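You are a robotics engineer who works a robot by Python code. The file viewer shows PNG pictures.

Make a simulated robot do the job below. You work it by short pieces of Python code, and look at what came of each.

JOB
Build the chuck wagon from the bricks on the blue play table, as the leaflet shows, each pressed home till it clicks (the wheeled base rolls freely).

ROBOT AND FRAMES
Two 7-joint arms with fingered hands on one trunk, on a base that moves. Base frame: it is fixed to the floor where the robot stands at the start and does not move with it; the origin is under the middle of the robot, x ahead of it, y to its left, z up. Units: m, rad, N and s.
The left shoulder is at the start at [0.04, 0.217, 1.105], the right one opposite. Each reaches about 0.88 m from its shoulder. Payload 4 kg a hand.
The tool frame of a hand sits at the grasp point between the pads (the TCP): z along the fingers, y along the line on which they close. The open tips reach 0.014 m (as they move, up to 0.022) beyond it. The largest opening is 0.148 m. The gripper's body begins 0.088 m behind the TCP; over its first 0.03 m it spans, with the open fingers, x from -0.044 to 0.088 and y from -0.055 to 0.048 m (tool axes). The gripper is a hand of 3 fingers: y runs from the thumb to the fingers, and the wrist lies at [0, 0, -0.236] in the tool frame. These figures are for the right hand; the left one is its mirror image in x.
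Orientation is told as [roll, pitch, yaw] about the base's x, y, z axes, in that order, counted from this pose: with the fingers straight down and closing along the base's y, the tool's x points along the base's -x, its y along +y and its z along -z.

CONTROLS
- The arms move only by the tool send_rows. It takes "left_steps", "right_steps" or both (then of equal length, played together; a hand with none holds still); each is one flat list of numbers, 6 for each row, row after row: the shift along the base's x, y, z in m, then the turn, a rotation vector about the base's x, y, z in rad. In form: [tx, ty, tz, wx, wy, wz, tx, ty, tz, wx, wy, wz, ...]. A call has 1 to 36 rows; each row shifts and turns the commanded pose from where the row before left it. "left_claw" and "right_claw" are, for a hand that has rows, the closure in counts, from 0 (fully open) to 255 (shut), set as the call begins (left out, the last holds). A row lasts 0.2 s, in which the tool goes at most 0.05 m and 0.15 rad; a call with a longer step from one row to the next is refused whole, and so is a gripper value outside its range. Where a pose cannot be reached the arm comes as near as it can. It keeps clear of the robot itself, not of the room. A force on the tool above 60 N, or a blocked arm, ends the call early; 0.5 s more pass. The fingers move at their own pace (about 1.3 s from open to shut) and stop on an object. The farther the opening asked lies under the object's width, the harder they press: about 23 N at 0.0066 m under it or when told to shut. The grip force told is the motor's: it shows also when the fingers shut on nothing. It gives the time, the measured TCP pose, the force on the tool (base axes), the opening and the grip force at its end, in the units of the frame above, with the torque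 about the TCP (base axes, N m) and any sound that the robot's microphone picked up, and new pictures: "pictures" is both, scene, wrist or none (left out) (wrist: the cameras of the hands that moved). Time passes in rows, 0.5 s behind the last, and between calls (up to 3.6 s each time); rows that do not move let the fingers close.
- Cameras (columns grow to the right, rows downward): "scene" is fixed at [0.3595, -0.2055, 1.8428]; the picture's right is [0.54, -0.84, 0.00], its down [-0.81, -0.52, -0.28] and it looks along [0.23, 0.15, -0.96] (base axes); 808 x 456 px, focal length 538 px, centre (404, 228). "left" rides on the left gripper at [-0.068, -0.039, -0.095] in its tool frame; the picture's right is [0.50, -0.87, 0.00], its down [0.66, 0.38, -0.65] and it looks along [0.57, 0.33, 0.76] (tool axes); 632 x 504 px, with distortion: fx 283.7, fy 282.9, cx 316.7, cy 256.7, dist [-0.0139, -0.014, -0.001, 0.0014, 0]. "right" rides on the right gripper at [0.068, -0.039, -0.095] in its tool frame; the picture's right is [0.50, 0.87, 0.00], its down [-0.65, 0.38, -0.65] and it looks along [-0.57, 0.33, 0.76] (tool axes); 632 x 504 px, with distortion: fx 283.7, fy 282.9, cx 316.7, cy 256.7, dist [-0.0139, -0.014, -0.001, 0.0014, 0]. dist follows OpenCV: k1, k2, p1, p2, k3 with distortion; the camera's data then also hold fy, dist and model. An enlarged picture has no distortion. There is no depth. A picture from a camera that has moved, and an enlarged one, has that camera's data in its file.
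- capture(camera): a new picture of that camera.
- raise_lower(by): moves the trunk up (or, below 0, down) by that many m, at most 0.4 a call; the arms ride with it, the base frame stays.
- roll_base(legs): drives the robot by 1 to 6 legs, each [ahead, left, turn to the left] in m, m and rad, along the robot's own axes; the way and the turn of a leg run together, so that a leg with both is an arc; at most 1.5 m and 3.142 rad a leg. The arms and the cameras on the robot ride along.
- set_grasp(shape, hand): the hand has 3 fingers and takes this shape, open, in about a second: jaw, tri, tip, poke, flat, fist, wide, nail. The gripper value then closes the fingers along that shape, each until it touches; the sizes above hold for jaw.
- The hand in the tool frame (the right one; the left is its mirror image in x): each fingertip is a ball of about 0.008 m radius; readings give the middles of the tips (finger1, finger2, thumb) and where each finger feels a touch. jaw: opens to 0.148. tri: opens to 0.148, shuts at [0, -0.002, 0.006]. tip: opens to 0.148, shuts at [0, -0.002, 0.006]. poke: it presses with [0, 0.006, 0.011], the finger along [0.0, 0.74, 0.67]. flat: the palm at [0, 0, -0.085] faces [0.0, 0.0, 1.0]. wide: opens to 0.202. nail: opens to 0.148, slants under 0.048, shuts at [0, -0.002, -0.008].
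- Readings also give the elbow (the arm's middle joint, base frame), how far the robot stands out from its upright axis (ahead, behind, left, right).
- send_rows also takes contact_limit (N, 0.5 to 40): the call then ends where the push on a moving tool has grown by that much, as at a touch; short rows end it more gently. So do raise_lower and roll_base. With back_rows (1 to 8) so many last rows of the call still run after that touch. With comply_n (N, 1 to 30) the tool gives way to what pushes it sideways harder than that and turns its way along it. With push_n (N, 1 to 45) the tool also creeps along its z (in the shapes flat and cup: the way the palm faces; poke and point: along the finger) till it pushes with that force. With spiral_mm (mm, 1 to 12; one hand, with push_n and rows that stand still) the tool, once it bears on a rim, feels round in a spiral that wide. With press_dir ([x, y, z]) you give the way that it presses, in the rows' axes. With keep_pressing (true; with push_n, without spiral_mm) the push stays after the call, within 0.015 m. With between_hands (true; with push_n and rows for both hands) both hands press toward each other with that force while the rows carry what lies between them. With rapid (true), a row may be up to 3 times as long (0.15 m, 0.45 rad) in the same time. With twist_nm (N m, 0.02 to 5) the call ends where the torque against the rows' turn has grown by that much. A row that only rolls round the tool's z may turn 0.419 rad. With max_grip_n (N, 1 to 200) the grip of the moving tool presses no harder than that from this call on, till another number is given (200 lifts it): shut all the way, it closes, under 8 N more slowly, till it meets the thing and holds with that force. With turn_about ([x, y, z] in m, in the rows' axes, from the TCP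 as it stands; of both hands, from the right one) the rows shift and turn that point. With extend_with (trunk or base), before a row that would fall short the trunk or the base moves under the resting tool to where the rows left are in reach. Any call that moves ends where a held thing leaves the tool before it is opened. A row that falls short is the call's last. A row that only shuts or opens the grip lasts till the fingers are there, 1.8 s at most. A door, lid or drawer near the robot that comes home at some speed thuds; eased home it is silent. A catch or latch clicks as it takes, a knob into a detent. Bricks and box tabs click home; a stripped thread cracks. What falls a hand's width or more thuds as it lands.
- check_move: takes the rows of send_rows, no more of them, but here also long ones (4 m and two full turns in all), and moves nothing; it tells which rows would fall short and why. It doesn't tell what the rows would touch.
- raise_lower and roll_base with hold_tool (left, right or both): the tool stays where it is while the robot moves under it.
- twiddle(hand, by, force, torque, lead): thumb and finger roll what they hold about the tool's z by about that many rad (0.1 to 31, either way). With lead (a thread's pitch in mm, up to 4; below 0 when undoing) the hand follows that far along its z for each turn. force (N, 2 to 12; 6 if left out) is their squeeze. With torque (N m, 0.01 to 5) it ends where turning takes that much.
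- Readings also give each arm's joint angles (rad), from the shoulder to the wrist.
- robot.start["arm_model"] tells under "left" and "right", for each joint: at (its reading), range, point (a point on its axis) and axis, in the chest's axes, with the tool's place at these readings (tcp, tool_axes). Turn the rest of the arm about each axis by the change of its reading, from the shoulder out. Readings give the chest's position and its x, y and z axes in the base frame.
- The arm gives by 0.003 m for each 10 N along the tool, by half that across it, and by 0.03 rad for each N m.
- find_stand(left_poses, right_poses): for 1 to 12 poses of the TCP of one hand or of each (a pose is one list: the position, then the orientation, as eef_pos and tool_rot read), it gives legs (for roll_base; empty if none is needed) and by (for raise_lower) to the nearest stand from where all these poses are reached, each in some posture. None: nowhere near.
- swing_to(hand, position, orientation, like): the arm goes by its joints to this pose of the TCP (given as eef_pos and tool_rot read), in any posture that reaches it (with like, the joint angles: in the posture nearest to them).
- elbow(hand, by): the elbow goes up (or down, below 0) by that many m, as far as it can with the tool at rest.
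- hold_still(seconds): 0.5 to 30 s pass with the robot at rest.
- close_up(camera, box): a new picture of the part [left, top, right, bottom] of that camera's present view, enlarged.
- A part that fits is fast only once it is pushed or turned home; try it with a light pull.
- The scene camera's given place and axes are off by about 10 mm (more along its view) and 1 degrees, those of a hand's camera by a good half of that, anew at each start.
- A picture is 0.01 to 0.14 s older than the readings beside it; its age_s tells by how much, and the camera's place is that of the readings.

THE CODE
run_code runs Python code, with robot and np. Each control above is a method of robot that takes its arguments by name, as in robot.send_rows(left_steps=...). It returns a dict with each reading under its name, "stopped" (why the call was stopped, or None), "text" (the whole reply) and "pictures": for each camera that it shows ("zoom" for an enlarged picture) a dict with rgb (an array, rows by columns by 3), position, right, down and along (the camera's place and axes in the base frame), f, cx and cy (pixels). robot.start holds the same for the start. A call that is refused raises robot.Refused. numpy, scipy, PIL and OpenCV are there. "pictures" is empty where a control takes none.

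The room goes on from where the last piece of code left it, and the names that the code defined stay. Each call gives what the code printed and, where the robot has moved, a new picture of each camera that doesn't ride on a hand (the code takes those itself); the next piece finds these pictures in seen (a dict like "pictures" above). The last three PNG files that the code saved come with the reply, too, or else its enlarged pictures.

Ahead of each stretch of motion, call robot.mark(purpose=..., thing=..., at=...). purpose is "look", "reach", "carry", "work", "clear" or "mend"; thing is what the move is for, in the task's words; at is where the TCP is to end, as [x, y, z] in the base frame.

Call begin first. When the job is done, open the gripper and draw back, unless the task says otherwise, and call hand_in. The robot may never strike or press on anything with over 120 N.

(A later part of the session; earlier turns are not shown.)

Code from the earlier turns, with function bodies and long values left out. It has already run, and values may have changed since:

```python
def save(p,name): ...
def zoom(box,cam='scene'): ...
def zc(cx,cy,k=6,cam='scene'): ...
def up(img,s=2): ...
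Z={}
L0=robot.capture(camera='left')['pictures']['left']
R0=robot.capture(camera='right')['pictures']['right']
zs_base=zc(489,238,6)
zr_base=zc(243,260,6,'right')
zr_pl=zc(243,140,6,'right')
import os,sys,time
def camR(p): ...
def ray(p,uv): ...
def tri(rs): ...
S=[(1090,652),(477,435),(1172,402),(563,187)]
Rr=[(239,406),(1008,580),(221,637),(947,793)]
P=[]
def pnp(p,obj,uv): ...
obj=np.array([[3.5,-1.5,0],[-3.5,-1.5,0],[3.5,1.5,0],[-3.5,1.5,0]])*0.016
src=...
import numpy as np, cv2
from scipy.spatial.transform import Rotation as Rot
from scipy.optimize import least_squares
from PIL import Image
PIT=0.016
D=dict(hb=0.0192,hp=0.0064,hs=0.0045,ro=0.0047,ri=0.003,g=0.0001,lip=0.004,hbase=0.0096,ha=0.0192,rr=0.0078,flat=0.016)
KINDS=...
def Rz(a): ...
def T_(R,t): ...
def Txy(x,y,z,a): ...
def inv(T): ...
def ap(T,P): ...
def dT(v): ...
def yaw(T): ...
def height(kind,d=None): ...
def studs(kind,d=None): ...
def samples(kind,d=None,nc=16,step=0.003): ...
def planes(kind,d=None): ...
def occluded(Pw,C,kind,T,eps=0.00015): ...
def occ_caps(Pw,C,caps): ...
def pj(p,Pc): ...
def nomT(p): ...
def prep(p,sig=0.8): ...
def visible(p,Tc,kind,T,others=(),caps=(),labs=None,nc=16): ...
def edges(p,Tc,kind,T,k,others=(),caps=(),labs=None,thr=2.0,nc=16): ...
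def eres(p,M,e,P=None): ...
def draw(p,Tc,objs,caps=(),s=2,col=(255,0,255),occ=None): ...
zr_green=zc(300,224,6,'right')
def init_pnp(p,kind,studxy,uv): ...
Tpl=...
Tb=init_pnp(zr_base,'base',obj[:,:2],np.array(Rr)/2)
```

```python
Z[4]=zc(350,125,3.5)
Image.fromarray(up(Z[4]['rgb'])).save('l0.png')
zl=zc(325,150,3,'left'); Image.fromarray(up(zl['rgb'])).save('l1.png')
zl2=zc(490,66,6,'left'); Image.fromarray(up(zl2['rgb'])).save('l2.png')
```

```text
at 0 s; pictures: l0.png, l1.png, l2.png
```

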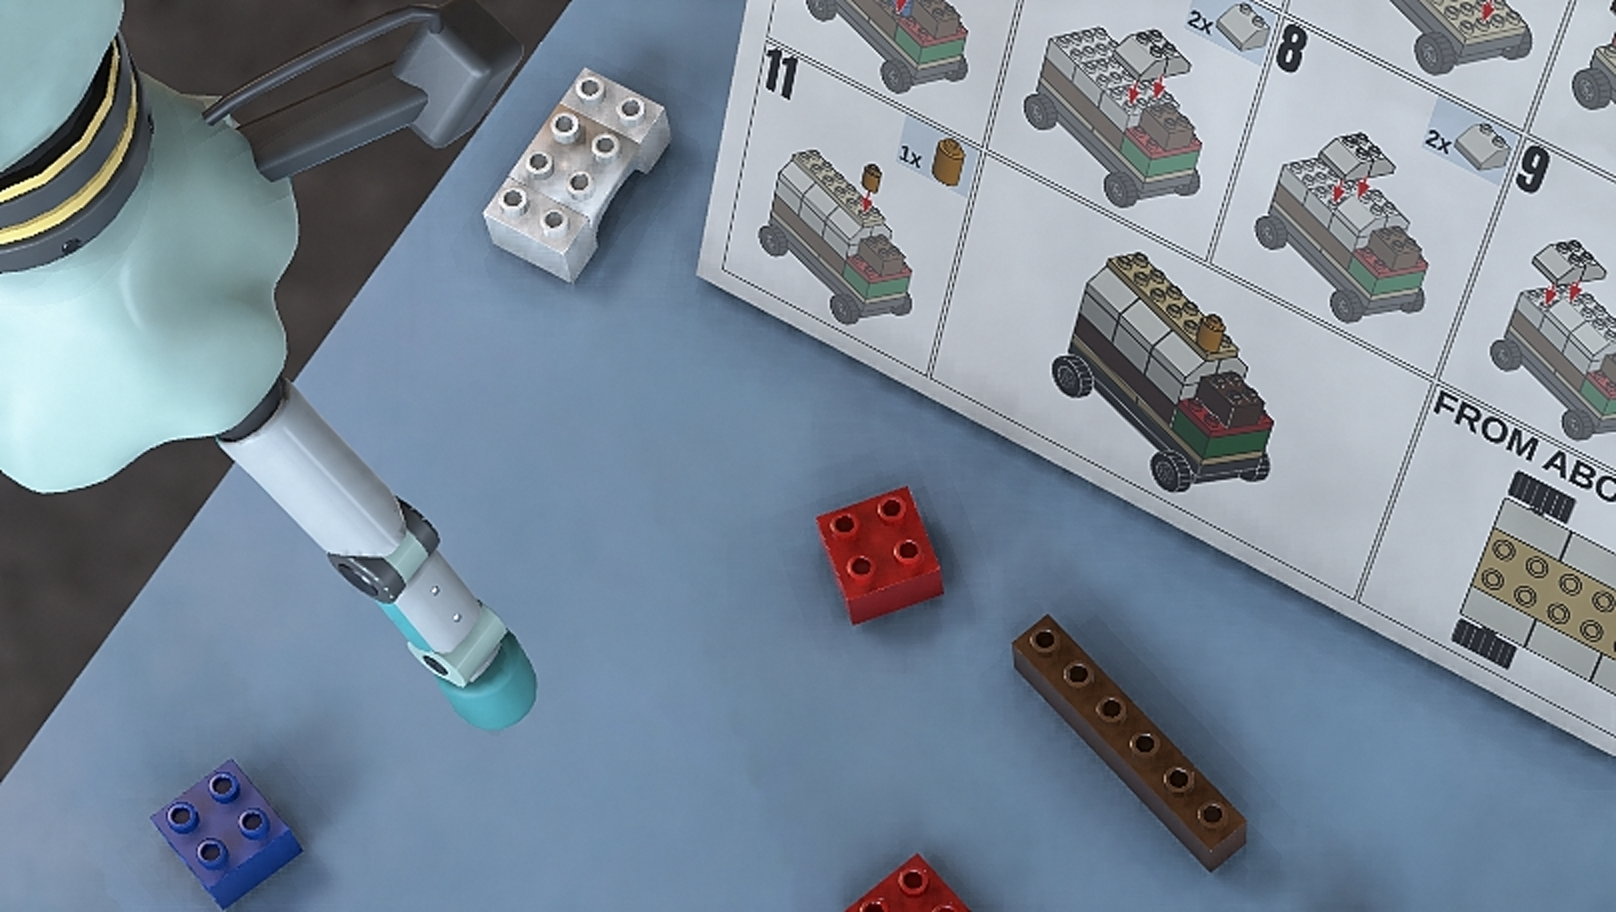

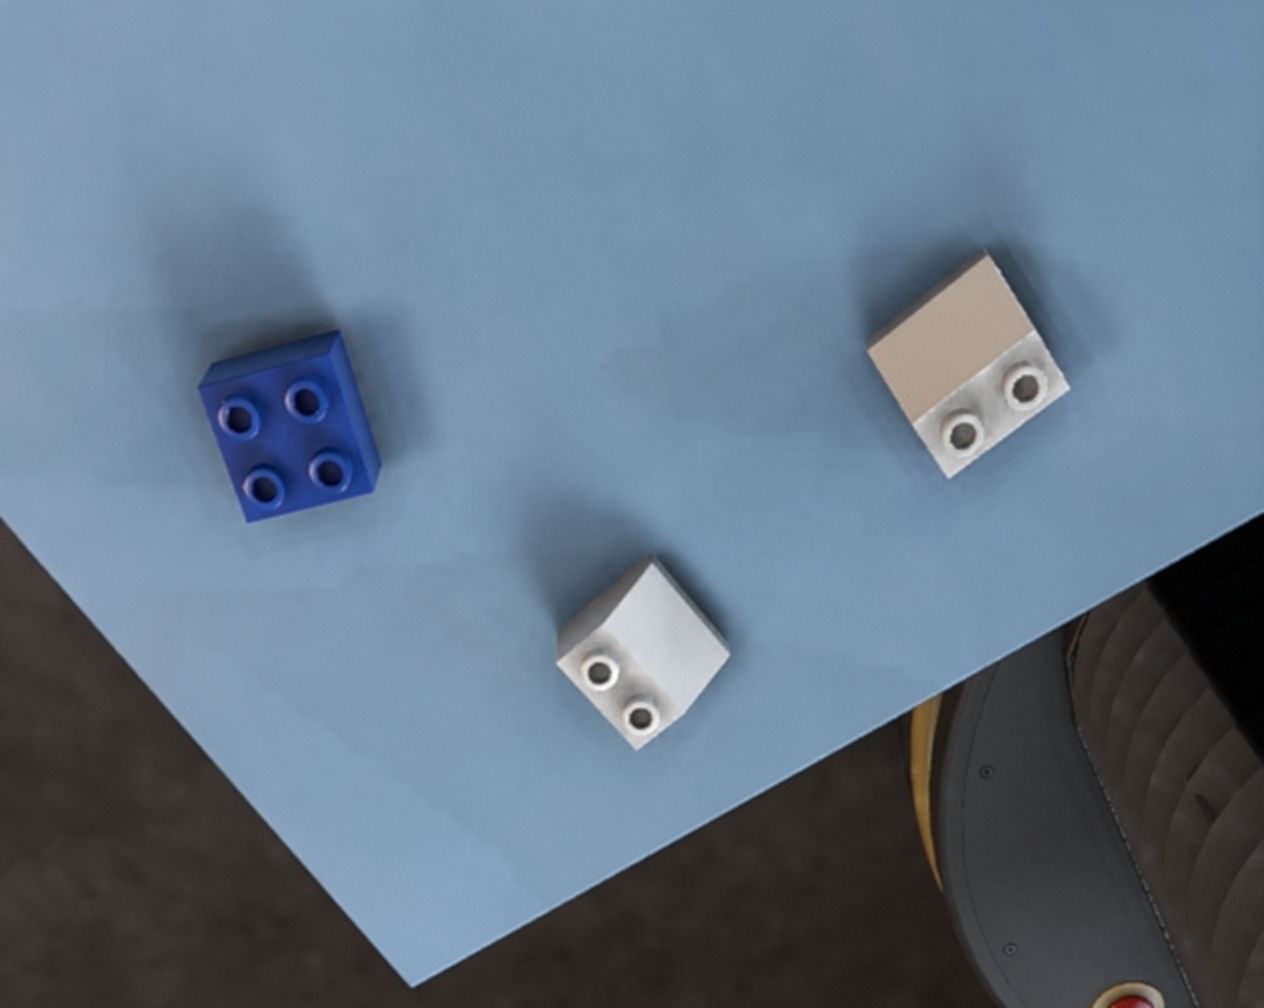

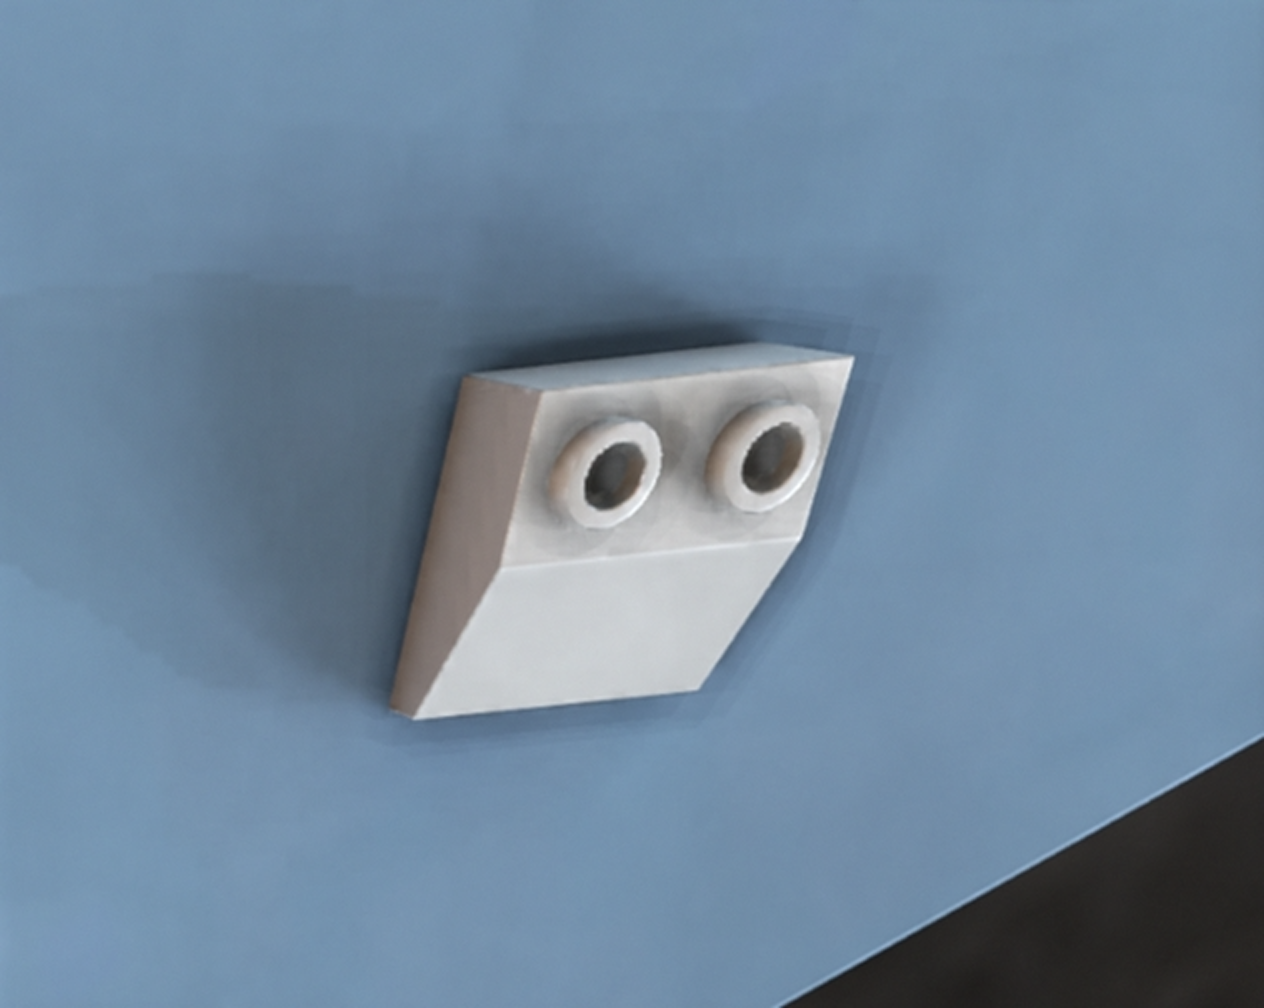

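```python
ZT=0.7195
CORR={'scene':np.zeros(6),'left':np.zeros(6),'right':np.zeros(6)}
def camT(p): return nomT(p)@dT(CORR[p['cam']]+p.get('dv',0))
def onplane(p,uv,z,Tc=None):
    Tc=nomT(p) if Tc is None else Tc
    d=Tc[:3,:3]@np.array([(uv[0]-p['cx'])/p['f'],(uv[1]-p['cy'])/p.get('fy',p['f']),1.0]);o=Tc[:3,3]
    return o+d*(z-o[2])/d[2]
OBJ={}
def add(name,kind,p,uvs,ref,z0=ZT):
    # uvs: 2x-upscaled pixels of studs; ref: their stud coords (pitch units)
    W=np.array([onplane(p,np.array(u)/2,z0+height(kind)+D['hs'])[:2] for u in uvs]);r=np.array(ref,float)*PIT
    if len(W)==1: a=0
    else:
        a=np.arctan2(*(W[1]-W[0])[::-1])-np.arctan2(*(r[1]-r[0])[::-1])
    t=W.mean(0)-Rz(a)[:2,:2]@r.mean(0)
    OBJ[name]=dict(kind=kind,T=Txy(t[0],t[1],z0,a))
sl=[(-.5,.5),(.5,.5)]  # seen from above, going from first to second stud, the slope is on the right
add('blue','b22',Z[0],[(531,151),(574,121)],sl)
add('s1','slope',Z[0],[(467,466),(491,421)],sl)
add('s2','slope',Z[0],[(813,592),(766,570)],sl)
add('s3','slope',Z[0],[(1186,776),(1213,821)],sl)
add('redp','p24',Z[0],[(1263,214),(1361,323)],[(-1.5,.5),(1.5,.5)])
add('brown','b22',Z[1],[(633,244),(683,236)],sl)
add('green','b24',Z[1],[(639,701),(800,725)],[(-1.5,.5),(1.5,.5)])
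add('orange','b22',Z[2],[(569,176),(620,176)],sl)
add('a1','arch',Z[2],[(895,294),(1047,274)],[(-1.5,.5),(1.5,.5)])
add('a2','arch',Z[2],[(742,524),(902,545)],[(-1.5,.5),(1.5,.5)])
add('s4','slope',Z[2],[(1220,603),(1237,557)],sl)
add('s5','slope',Z[2],[(672,875),(702,832)],sl)
add('round','round',Z[3],[(462,143)],[(0,0)])
add('p26','p26',Z[3],[(1083,90),(1327,175)],[(-2.5,.5),(2.5,.5)])
add('s6','slope',Z[3],[(930,297),(911,344)],sl)
add('wA','b16',Z[3],[(582,408),(641,672)],[(-2.5,0),(2.5,0)])
add('pA','p44',Z[3],[(938,678),(1083,629)],[(-1.5,1.5),(1.5,1.5)])
add('pB','p44',Z[3],[(217,249),(341,342)],[(-1.5,1.5),(1.5,1.5)])
add('red','b22',Z[4],[(843,524),(891,509)],sl)
add('wB','b16',Z[4],[(1043,639),(1211,814)],[(-2.5,0),(2.5,0)])
add('a3','arch',Z[4],[(513,201),(589,88)],[(-1.5,.5),(1.5,.5)])
add('base','base',zs_base,[(563,187),(1172,402)],[(-3.5,1.5),(3.5,1.5)],ZT+0.0224)
SC=robot.start['pictures']['scene'];SC['cam']='scene'
FULL={'scene':SC,'left':L0,'right':R0};L0['cam']='left';R0['cam']='right'
def shot(cam,X,k=6,full=None):
    f=full or FULL[cam]
    u=pj(f,ap(inv(camT(f)),X))
    z=zc(u[0],u[1],k,cam);z['cam']=cam;return z
def ctr(o): return ap(o['T'],[0,0,height(o['kind'])])
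OBS=[]
for n,o in OBJ.items():
    OBS.append(dict(p=shot('scene',ctr(o)),n=n))
def sheet(obs,name,w=300,cols=6,dr=True):
    tiles=[]
    for ob in obs:
        o=OBJ[ob['n']];p=ob['p'];Tc=camT(p)
        im=draw(p,Tc,[(o['kind'],o['T'])] if dr else [])
        uv=pj(p,ap(inv(Tc)@o['T'],samples(o['kind'])[0]))*2
        c=(uv.max(0)+uv.min(0))/2;r=(uv.max(0)-uv.min(0)).max()*0.58
        t=cv2.getRectSubPix(im,(int(2*r),int(2*r)),(float(c[0]),float(c[1])))
        t=cv2.resize(t,(w,w),interpolation=cv2.INTER_AREA);cv2.putText(t,ob['n'],(3,14),0,0.5,(255,255,0),1)
        tiles.append(t)
    while len(tiles)%cols: tiles.append(np.zeros((w,w,3),np.uint8))
    Image.fromarray(np.vstack([np.hstack(tiles[i:i+cols]) for i in range(0,len(tiles),cols)])).save(name)
sheet(OBS,'l0.png')
for n,o in OBJ.items(): print(n,o['T'][:3,3],np.degrees(yaw(o['T'])).round(1))
```

```text
blue [0.5616 0.2862 0.7195] -18.7
s1 [0.4728 0.2438 0.7195] 9.6
s2 [0.4957 0.1475 0.7195] 97.7
s3 [0.4926 0.0081 0.7195] -115.5
redp [0.6527 0.0753 0.7195] -106.3
brown [ 0.7061 -0.0458  0.7195] -47.5
green [ 0.5887 -0.1384  0.7195] -65.7
orange [ 0.8777 -0.2722  0.7195] -57.1
a1 [ 0.9101 -0.3871  0.7195] -49.3
a2 [ 0.8129 -0.3835  0.7195] -64.9
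s4 [ 0.8749 -0.4972  0.7195] 7.0
s5 [ 0.7112 -0.3996  0.7195] -5.0
round [ 0.6024 -0.296   0.7195] 0.0
p26 [ 0.7307 -0.4983  0.7195] -77.0
s6 [ 0.6315 -0.4368  0.7195] -173.7
wA [ 0.5215 -0.3957  0.7195] -137.7
pA [ 0.5452 -0.537   0.7195] -39.6
pB [ 0.5075 -0.2705  0.7195] -94.4
red [0.7531 0.168  0.7195] -38.0
wB [0.7427 0.065  0.7195] -105.3
a3 [0.8135 0.3299 0.7195] 4.3
base [ 0.7114 -0.1929  0.7419] -77.6
at 0 s; pictures: l0.png
```

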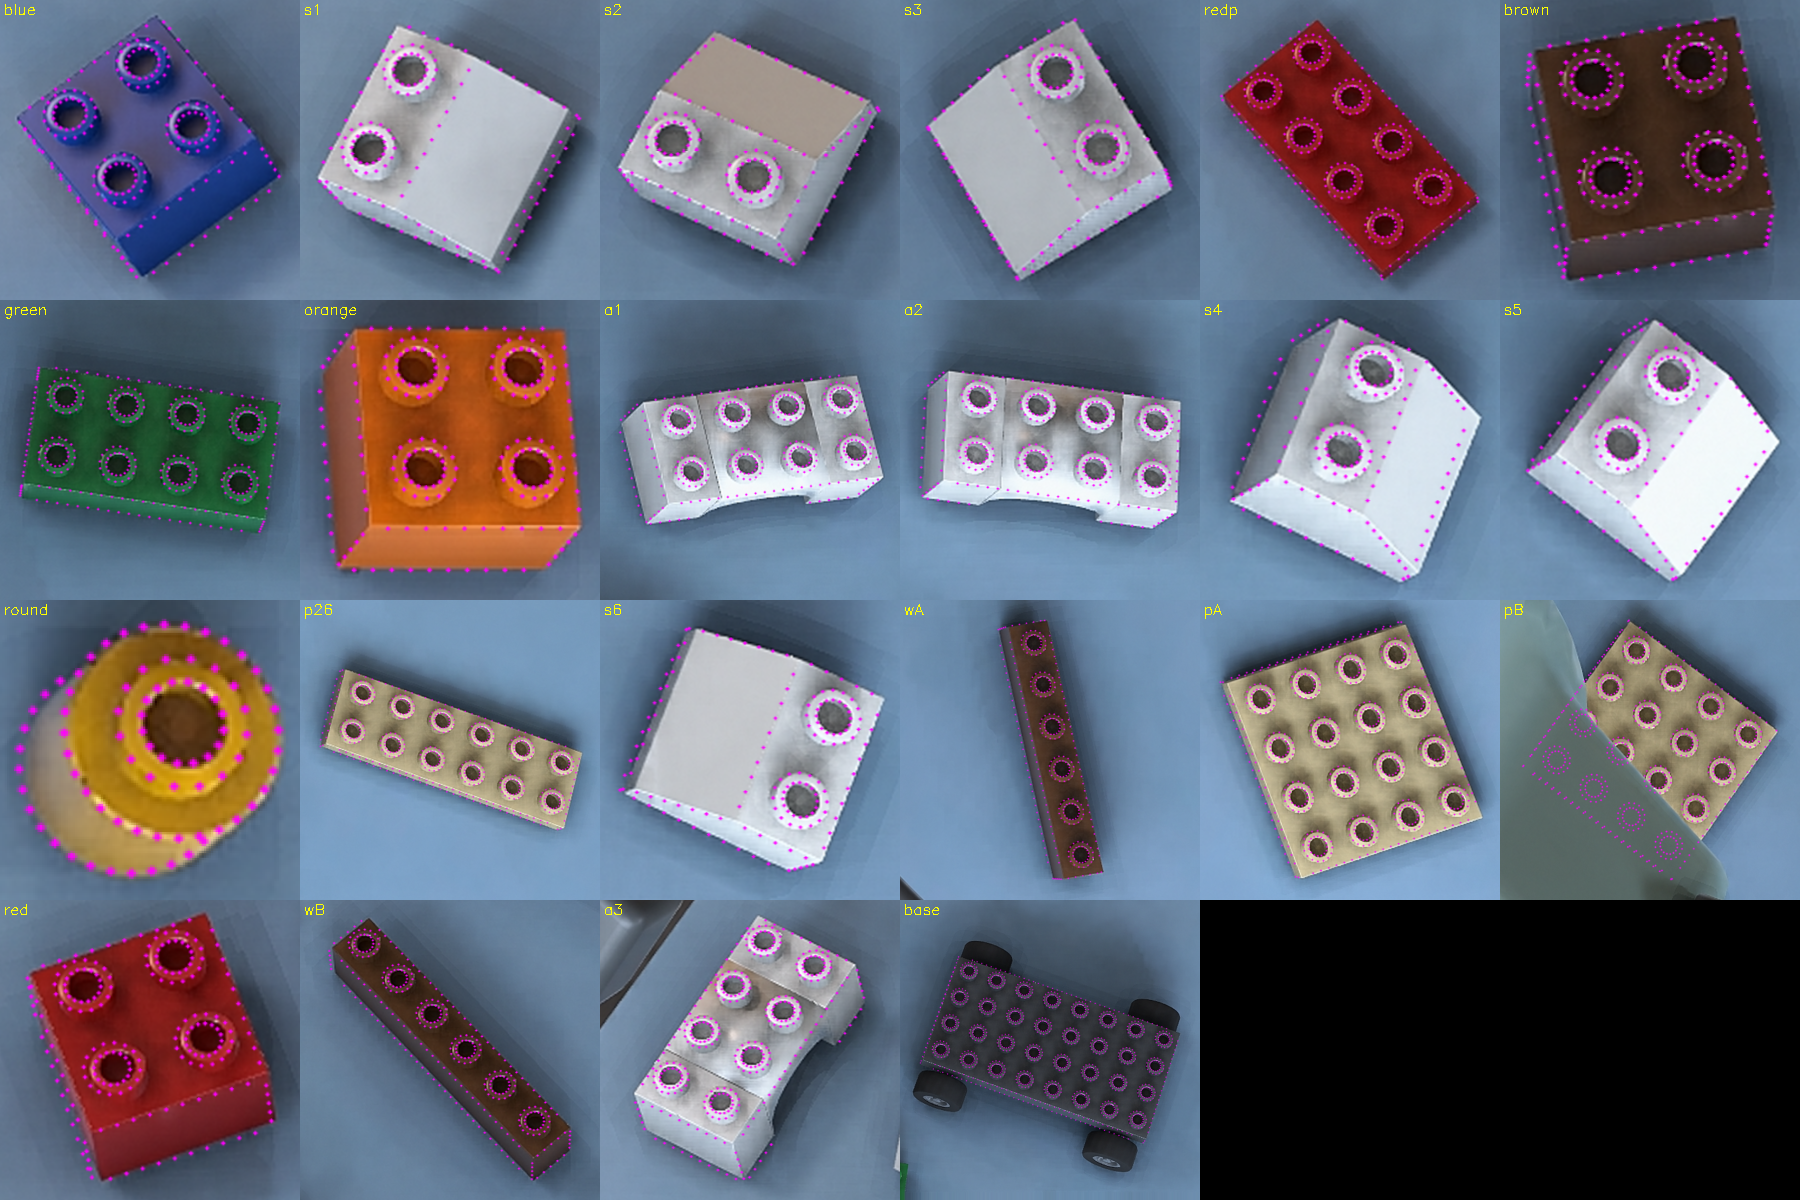

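```python
for p in (zr_base,zr_pl,zr_green): p['cam']='right'
zl['cam']='left';zl2['cam']='left'
def sp(n,sx,sy):
    o=OBJ[n];return ap(o['T'],[sx*PIT,sy*PIT,height(o['kind'])+D['hs']])
def fitcam(cam,pts):
    def f(v):
        r=[(pj(p,ap(inv(nomT(p)@dT(v)),X))-np.array(u)/2) for p,X,u in pts]
        return np.r_[np.ravel(r),v[:3]/0.02,v[3:]/0.03]
    s=least_squares(f,np.zeros(6));print(cam,s.x,s.fun);CORR[cam]=s.x
fitcam('right',[(zr_base,sp('base',*(o[:2]/PIT)),u) for o,u in zip(obj,Rr)]+[(zr_pl,sp('pB',1.5,1.5),(351,589)),(zr_pl,sp('pB',-1.5,1.5),(724,810)),(zr_pl,sp('pB',1.5,-1.5),(512,224)),(zr_green,sp('green',1.5,.5),(452,596)),(zr_green,sp('green',-1.5,.5),(797,624))])
fitcam('left',[(zl,sp('blue',-.5,.5),(264,489)),(zl,sp('blue',.5,.5),(238,418)),(zl,sp('s1',-.5,.5),(641,716)),(zl,sp('s1',.5,.5),(599,671)),(zl,sp('s2',-.5,.5),(1025,385)),(zl,sp('s2',.5,.5),(963,433)),(zl2,sp('s3',-.5,.5),(615,476)),(zl2,sp('s3',.5,.5),(774,457))])
```

```text
right [-0.0087 -0.0075 -0.0057  0.0002 -0.0143 -0.0021] [ 0.3381  0.1363 -0.2571  0.7201  0.0189 -0.2497 -0.3347 -0.0759 -0.0169  0.0197 -0.2138  0.5435  0.0867 -0.2778  0.1741 -0.4834  0.1594 -0.3146 -0.4328
 -0.376  -0.2829  0.0073 -0.4779 -0.0687]
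left [ 0.0095 -0.0103  0.002  -0.0119  0.0033  0.0145] [-0.1964  0.0186  0.9562 -0.0528 -0.9341  0.018  -0.3289 -0.2014  0.6907  0.9066 -0.189   0.1061  0.3939 -0.883  -0.4595  0.4908  0.4763 -0.5139  0.1024
 -0.3976  0.1098  0.4822]
at 0 s; pictures: none, as the robot has not moved
```

```python
for n in ['base','pB','green','pA','round','orange','brown','redp','wB','red','s3','s2','s1','blue']:
    OBS.append(dict(p=shot('right',ctr(OBJ[n])),n=n,view='R0'))
for n in ['blue','s1','s2','s3']:
    OBS.append(dict(p=shot('left',ctr(OBJ[n])),n=n,view='L0'))
def hand_mask(ob):
    # drop pB's samples hidden by the hand in the first scene picture
    e=ob['e']
    if ob['n']=='pB' and ob['p']['cam']=='scene':
        k=e['P'][:,1]>0.003
        for key in('idx','P','L','uv','n','w'): e[key]=e[key][k]
BZ=0.0224
VIEW={}
def match(obs,k):
    for ob in obs:
        o=OBJ[ob['n']];p=ob['p']
        ob['e']=edges(p,camT(p),o['kind'],o['T'],k,caps=ob.get('caps',()),others=ob.get('others',()));hand_mask(ob)
def BA(obs,dims=(),sub=120,verbose=True,viewnoise=(0.0002,0.0005)):
    global ZT,BZ
    from scipy.sparse import lil_matrix
    obs=[ob for ob in obs if ob['e'] is not None and len(ob['e']['idx'])>10]
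    names=sorted({ob['n'] for ob in obs});views=sorted({ob['view'] for ob in obs if 'view' in ob})
    cams=['scene','left','right']
    x0=np.r_[np.concatenate([CORR[c] for c in cams]),ZT,BZ,[D[d] for d in dims]]
    io=len(x0);x0=np.r_[x0,np.ravel([[OBJ[n]['T'][0,3],OBJ[n]['T'][1,3],yaw(OBJ[n]['T'])] for n in names])]
    iv=len(x0);x0=np.r_[x0,np.ravel([VIEW.get(v,np.zeros(6)) for v in views])]
    rng=np.random.default_rng(0);pre=[]
    for ob in obs:
        e=ob['e'];kind=e['kind'];s=np.sort(rng.permutation(len(e['idx']))[:sub])
        P0=samples(kind)[0][e['idx'][s]];G=[]
        for d in dims:
            d2=dict(D);d2[d]+=1e-4;G.append((samples(kind,d2)[0][e['idx'][s]]-P0)/1e-4)
        pre.append((nomT(ob['p']),P0,np.array(G).reshape(len(dims),len(s),3),{k:e[k][s] for k in('uv','n','w')}))
    def one(x,ob,pr):
        Tn,P0,G,e=pr;ci=cams.index(ob['p']['cam']);v=x[6*ci:6*ci+6].copy()
        if 'view' in ob: j=iv+6*views.index(ob['view']);v+=x[j:j+6]
        j=io+3*names.index(ob['n']);T=Txy(x[j],x[j+1],x[18]+(x[19] if OBJ[ob['n']]['kind']=='base' else 0),x[j+2])
        P=P0+np.tensordot(x[20:io]-x0[20:io],G,1) if dims else P0
        return eres(ob['p'],inv(Tn@dT(v))@T,e,P)
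    sig=np.r_[[0.008,0.008,0.015],[0.012]*3,([0.004]*3+[0.007]*3)*2]
    x=x0.copy()
    for it in range(5):
        H=np.zeros((len(x),len(x)));g=np.zeros(len(x));rm=[]
        for ob,pr in zip(obs,pre):
            ci=cams.index(ob['p']['cam']);j=io+3*names.index(ob['n'])
            cols=list(range(6*ci,6*ci+6))+list(range(18,io))+[j,j+1,j+2]
            if 'view' in ob: j=iv+6*views.index(ob['view']);cols+=list(range(j,j+6))
            r=one(x,ob,pr);J=np.zeros((len(r),len(cols)))
            for a,c in enumerate(cols):
                y=x.copy();y[c]+=1e-6;J[:,a]=(one(y,ob,pr)-r)/1e-6
            s0=ob.get('sig',0.6);w=pr[3]['w']**2/(1+(r/s0)**2)/(2*s0)**2
            H[np.ix_(cols,cols)]+=J.T@(J*w[:,None]);g[cols]+=J.T@(w*r);ob['med']=np.median(np.abs(r))
        pw=np.zeros(len(x));pw[:18]=1/sig**2;pw[iv:]=np.tile(np.r_[[1/viewnoise[0]**2]*3,[1/viewnoise[1]**2]*3],len(views))
        H+=np.diag(pw+1e-3);g+=pw*x
        x=x-np.linalg.solve(H,g)
    sd=np.sqrt(np.diag(np.linalg.inv(H)))
    for i,c in enumerate(cams): CORR[c]=x[6*i:6*i+6]
    ZT,BZ=x[18:20]
    for i,d in enumerate(dims): D[d]=x[20+i]
    for i,n in enumerate(names):
        j=io+3*i;OBJ[n]['T']=Txy(x[j],x[j+1],ZT+(BZ if OBJ[n]['kind']=='base' else 0),x[j+2])
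    for i,v in enumerate(views): VIEW[v]=x[iv+6*i:iv+6*i+6]
    for ob in obs:
        if 'view' in ob: ob['p']['dv']=VIEW[ob['view']]
    if verbose:
        for i,c in enumerate(cams): print(c,CORR[c],'sd',sd[6*i:6*i+6])
        print('ZT',ZT,sd[18],'BZ',BZ,{d:round(D[d]*1000,2) for d in dims})
        print([(ob['p']['cam'][0]+ob['n'],round(float(ob['med']),2)) for ob in obs])
t=time.time()
for k in (6,4,3):
    match(OBS,k);BA(OBS,verbose=False)
for k in (3,2,2):
    match(OBS,k);BA(OBS,dims=('hb','hp','hs','ro','ri','g','lip','hbase','ha','rr','flat'),verbose=False)
match(OBS,2);BA(OBS,dims=('hb','hp','hs','ro','ri','g','lip','hbase','ha','rr','flat'))
print(time.time()-t)
sheet(OBS[:22],'l0.png');sheet(OBS[22:],'l1.png')
```

```text
scene [-0.0014 -0.0045  0.0008  0.0068 -0.0063 -0.0057] sd [0.003  0.0029 0.0028 0.0012 0.0016 0.0041]
left [ 0.0018  0.0018  0.0031  0.0075 -0.0081  0.0009] sd [0.0027 0.0029 0.0028 0.0017 0.0031 0.0033]
right [-0.0025  0.0022  0.0008  0.0007 -0.0093 -0.0062] sd [0.0028 0.0027 0.0028 0.0007 0.0028 0.0032]
ZT 0.7214860088975162 0.0027958434993271357 BZ 0.02152133196136835 {'hb': np.float64(18.86), 'hp': np.float64(5.97), 'hs': np.float64(4.08), 'ro': np.float64(4.61), 'ri': np.float64(2.88), 'g': np.float64(0.27), 'lip': np.float64(6.73), 'hbase': np.float64(9.89), 'ha': np.float64(18.83), 'rr': np.float64(7.46), 'flat': np.float64(15.92)}
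[('sblue', 0.3), ('ss1', 0.16), ('ss2', 0.21), ('ss3', 0.19), ('sredp', 0.14), ('sbrown', 0.23), ('sgreen', 0.23), ('sorange', 0.16), ('sa1', 0.14), ('sa2', 0.18), ('ss4', 0.15), ('ss5', 0.12), ('sround', 0.48), ('sp26', 0.16), ('ss6', 0.16), ('swA', 0.16), ('spA', 0.19), ('spB', 0.2), ('sred', 0.17), ('swB', 0.16), ('sa3', 0.17), ('sbase', 0.14), ('rbase', 0.29), ('rpB', 0.23), ('rgreen', 0.36), ('rpA', 0.32), ('rround', 0.48), ('rorange', 0.35), ('rbrown', 0.37), ('rredp', 0.42), ('rwB', 0.46), ('rred', 0.6), ('rs3', 0.4), ('rs2', 0.31), ('rs1', 0.25), ('rblue', 0.47), ('lblue', 0.25), ('ls1', 0.13), ('ls2', 0.32), ('ls3', 0.24)]
5.277930021286011
at 0 s; pictures: l0.png, l1.png
```

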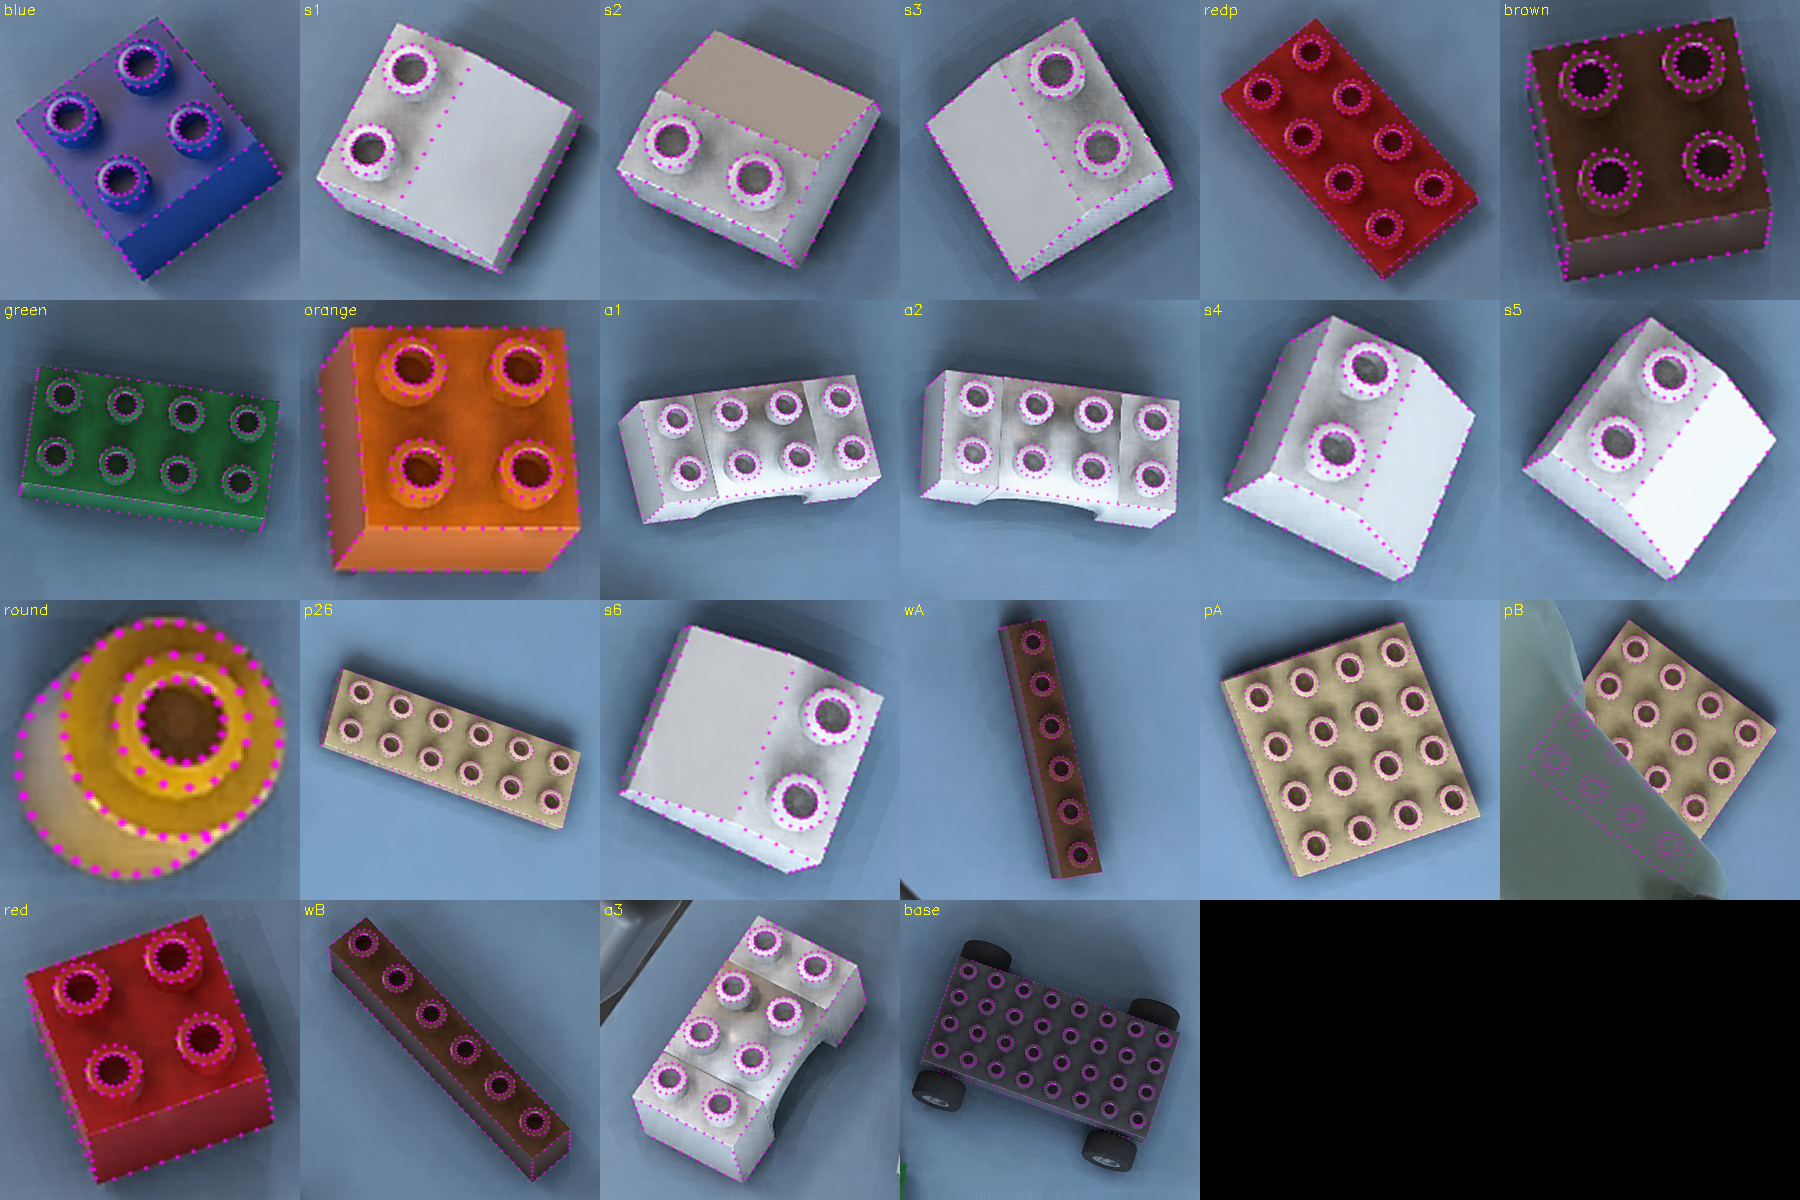

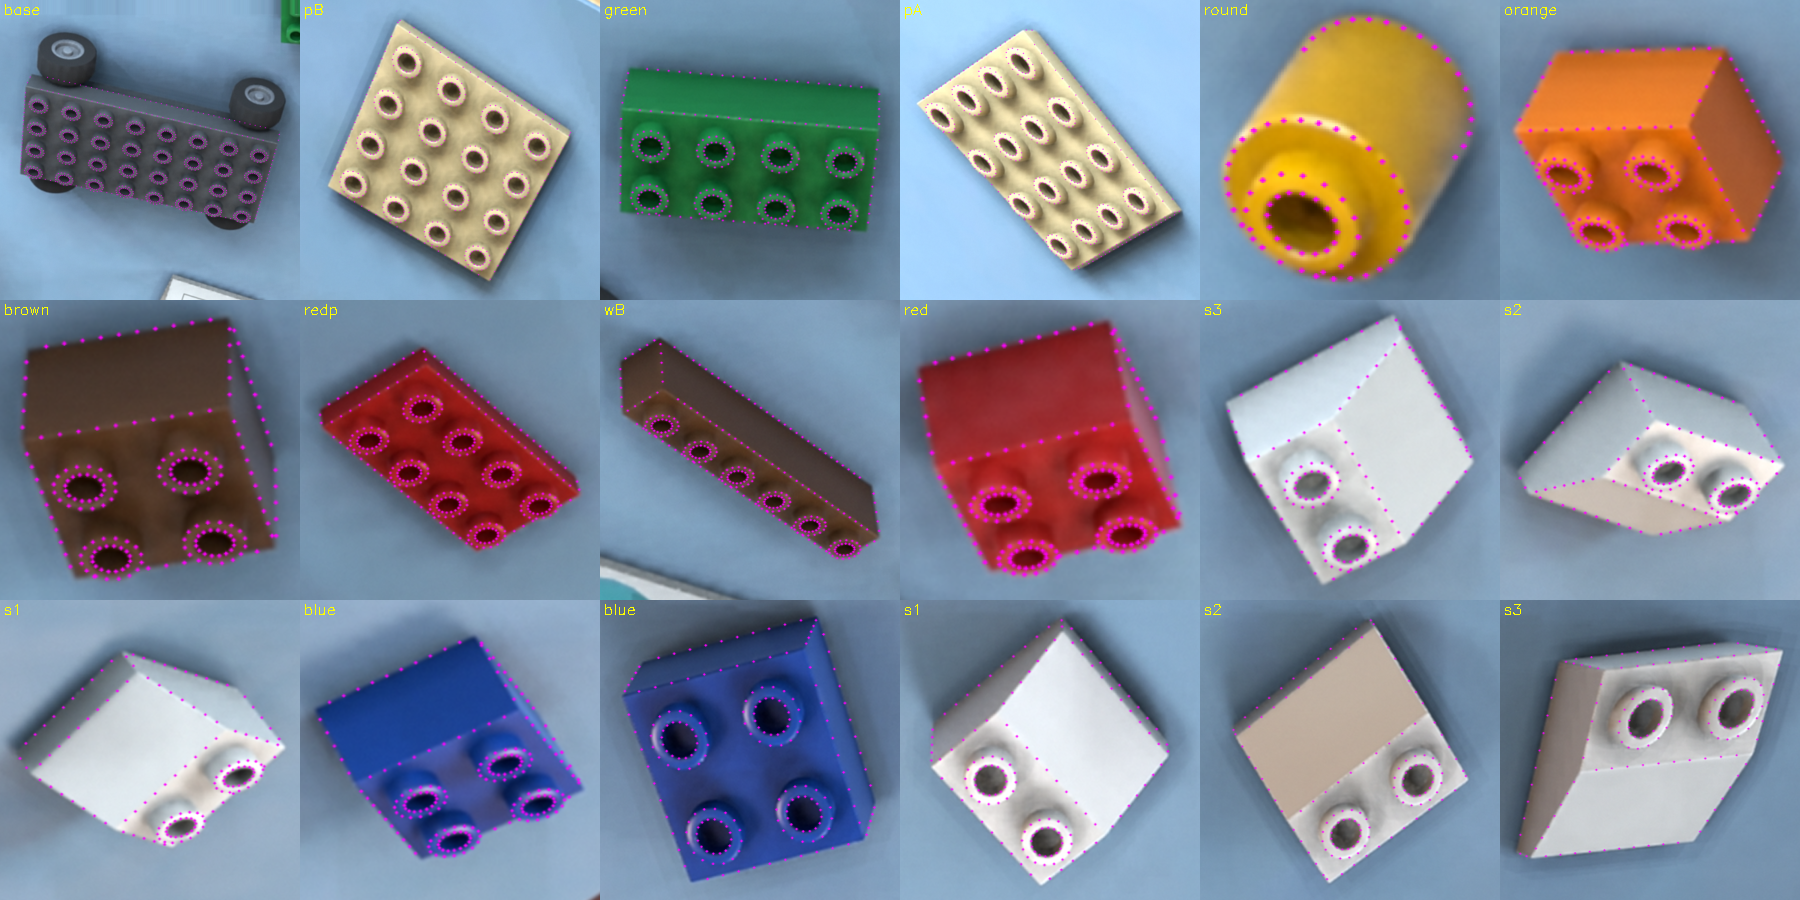

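```python
Tc=camT(SC)
for nm,uv,z in [('corner',(201.5,218),ZT),('edge1',(380,325),ZT),('edge2',(590,452),ZT),('left edge',(345,22),ZT),('far edge',(540,103),ZT),('far edge2',(800,233),ZT),('leg foot',(296,280),0),('leaf BL',(334.5,99),ZT),('leaf BR',(494,182),ZT),('leaf back',(533,113),ZT),('base rim',(374,440),0.15),('base rim',(340,380),0.15)]:
    print(nm,onplane(SC,uv,z,Tc))
def rayc(p,uv):
    Tc=camT(p);d=Tc[:3,:3]@np.array([(uv[0]-p['cx'])/p['f'],(uv[1]-p['cy'])/p.get('fy',p['f']),1.0]);return Tc[:3,3],d/np.linalg.norm(d)
print('leaf TR',tri([rayc(SC,(553.5,64)),rayc(R0,(199,457))]))
print('leg foot',tri([rayc(SC,(298,279)),rayc(R0,(424,143))]))
for n,o in OBJ.items(): print(n,o['T'][:3,3],np.degrees(yaw(o['T'])).round(1))
for pos in ([0.71,-0.185,0.76],[0.91,-0.38,0.73]):
    print(robot.find_stand(right_poses=[pos+[0,0,0]])['text'])
print(robot.find_stand(right_poses=[[0.71,-0.185,0.76,0,0,0]],left_poses=[[0.71,-0.185,0.76,0,0,0]])['text'])
a=zc(260,400,2.5);Image.fromarray(up(a['rgb'])).save('l0.png')
a=zc(480,80,2,'right');Image.fromarray(up(a['rgb'])).save('l1.png')
a=zc(450,220,2.5,'left');Image.fromarray(up(a['rgb'])).save('l2.png')
```

```text
corner [0.4158 0.3702 0.7215]
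edge1 [ 0.4384 -0.0867  0.7215]
edge2 [ 0.46   -0.5618  0.7215]
left edge [1.0018 0.3983 0.7215]
far edge [ 1.0685 -0.1112  0.7215]
far edge2 [ 1.1002 -0.7349  0.7215]
leg foot [0.455  0.3182 0.    ]
leaf BL [0.8143 0.2964 0.7215]
leaf BR [ 0.8396 -0.1222  0.7215]
leaf back [ 1.0369 -0.1104  0.7215]
base rim [ 0.1902 -0.2008  0.15  ]
base rim [ 0.2738 -0.0193  0.15  ]
leaf TR (array([ 0.9925, -0.1121,  0.976 ]), [np.float64(0.0009753646634163794), np.float64(0.0009753646634164873)])
leg foot (array([0.4684, 0.3102, 0.0073]), [np.float64(0.0074150502098193705), np.float64(0.00741505020981948)])
blue [0.5657 0.3014 0.7215] -16.8
s1 [0.4763 0.2575 0.7215] 10.6
s2 [0.4998 0.161  0.7215] 98.8
s3 [0.4977 0.0208 0.7215] -115.1
redp [0.6579 0.0897 0.7215] -105.7
brown [ 0.7124 -0.0315  0.7215] -46.6
green [ 0.5947 -0.1252  0.7215] -65.3
orange [ 0.885  -0.2567  0.7215] -57.1
a1 [ 0.918  -0.3717  0.7215] -49.2
a2 [ 0.8206 -0.3686  0.7215] -64.7
s4 [ 0.8828 -0.4817  0.7215] 5.7
s5 [ 0.7186 -0.3853  0.7215] -6.1
round [ 0.6094 -0.2826  0.7215] 59.4
p26 [ 0.7391 -0.4836  0.7215] -76.9
s6 [ 0.6395 -0.4229  0.7215] -172.5
wA [ 0.5293 -0.3827  0.7215] -137.4
pA [ 0.5536 -0.5236  0.7215] -39.6
pB [ 0.5144 -0.2579  0.7215] -93.8
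red [0.7588 0.1836 0.7215] -35.8
wB [0.7485 0.0798 0.7215] -105.0
a3 [0.8185 0.3476 0.7215] 3.9
base [ 0.7181 -0.1789  0.743 ] -77.1
legs: [[0.225, -0.075, 0.0]]
by: 0.0
legs: [[0.225, -0.225, 0.0], [0.0, 0.0, 1.571]]
by: -0.1
legs: [[0.225, -0.15, 0.0]]
by: 0.0
at 0 s; pictures: scene, l0.png, l1.png, l2.png
```

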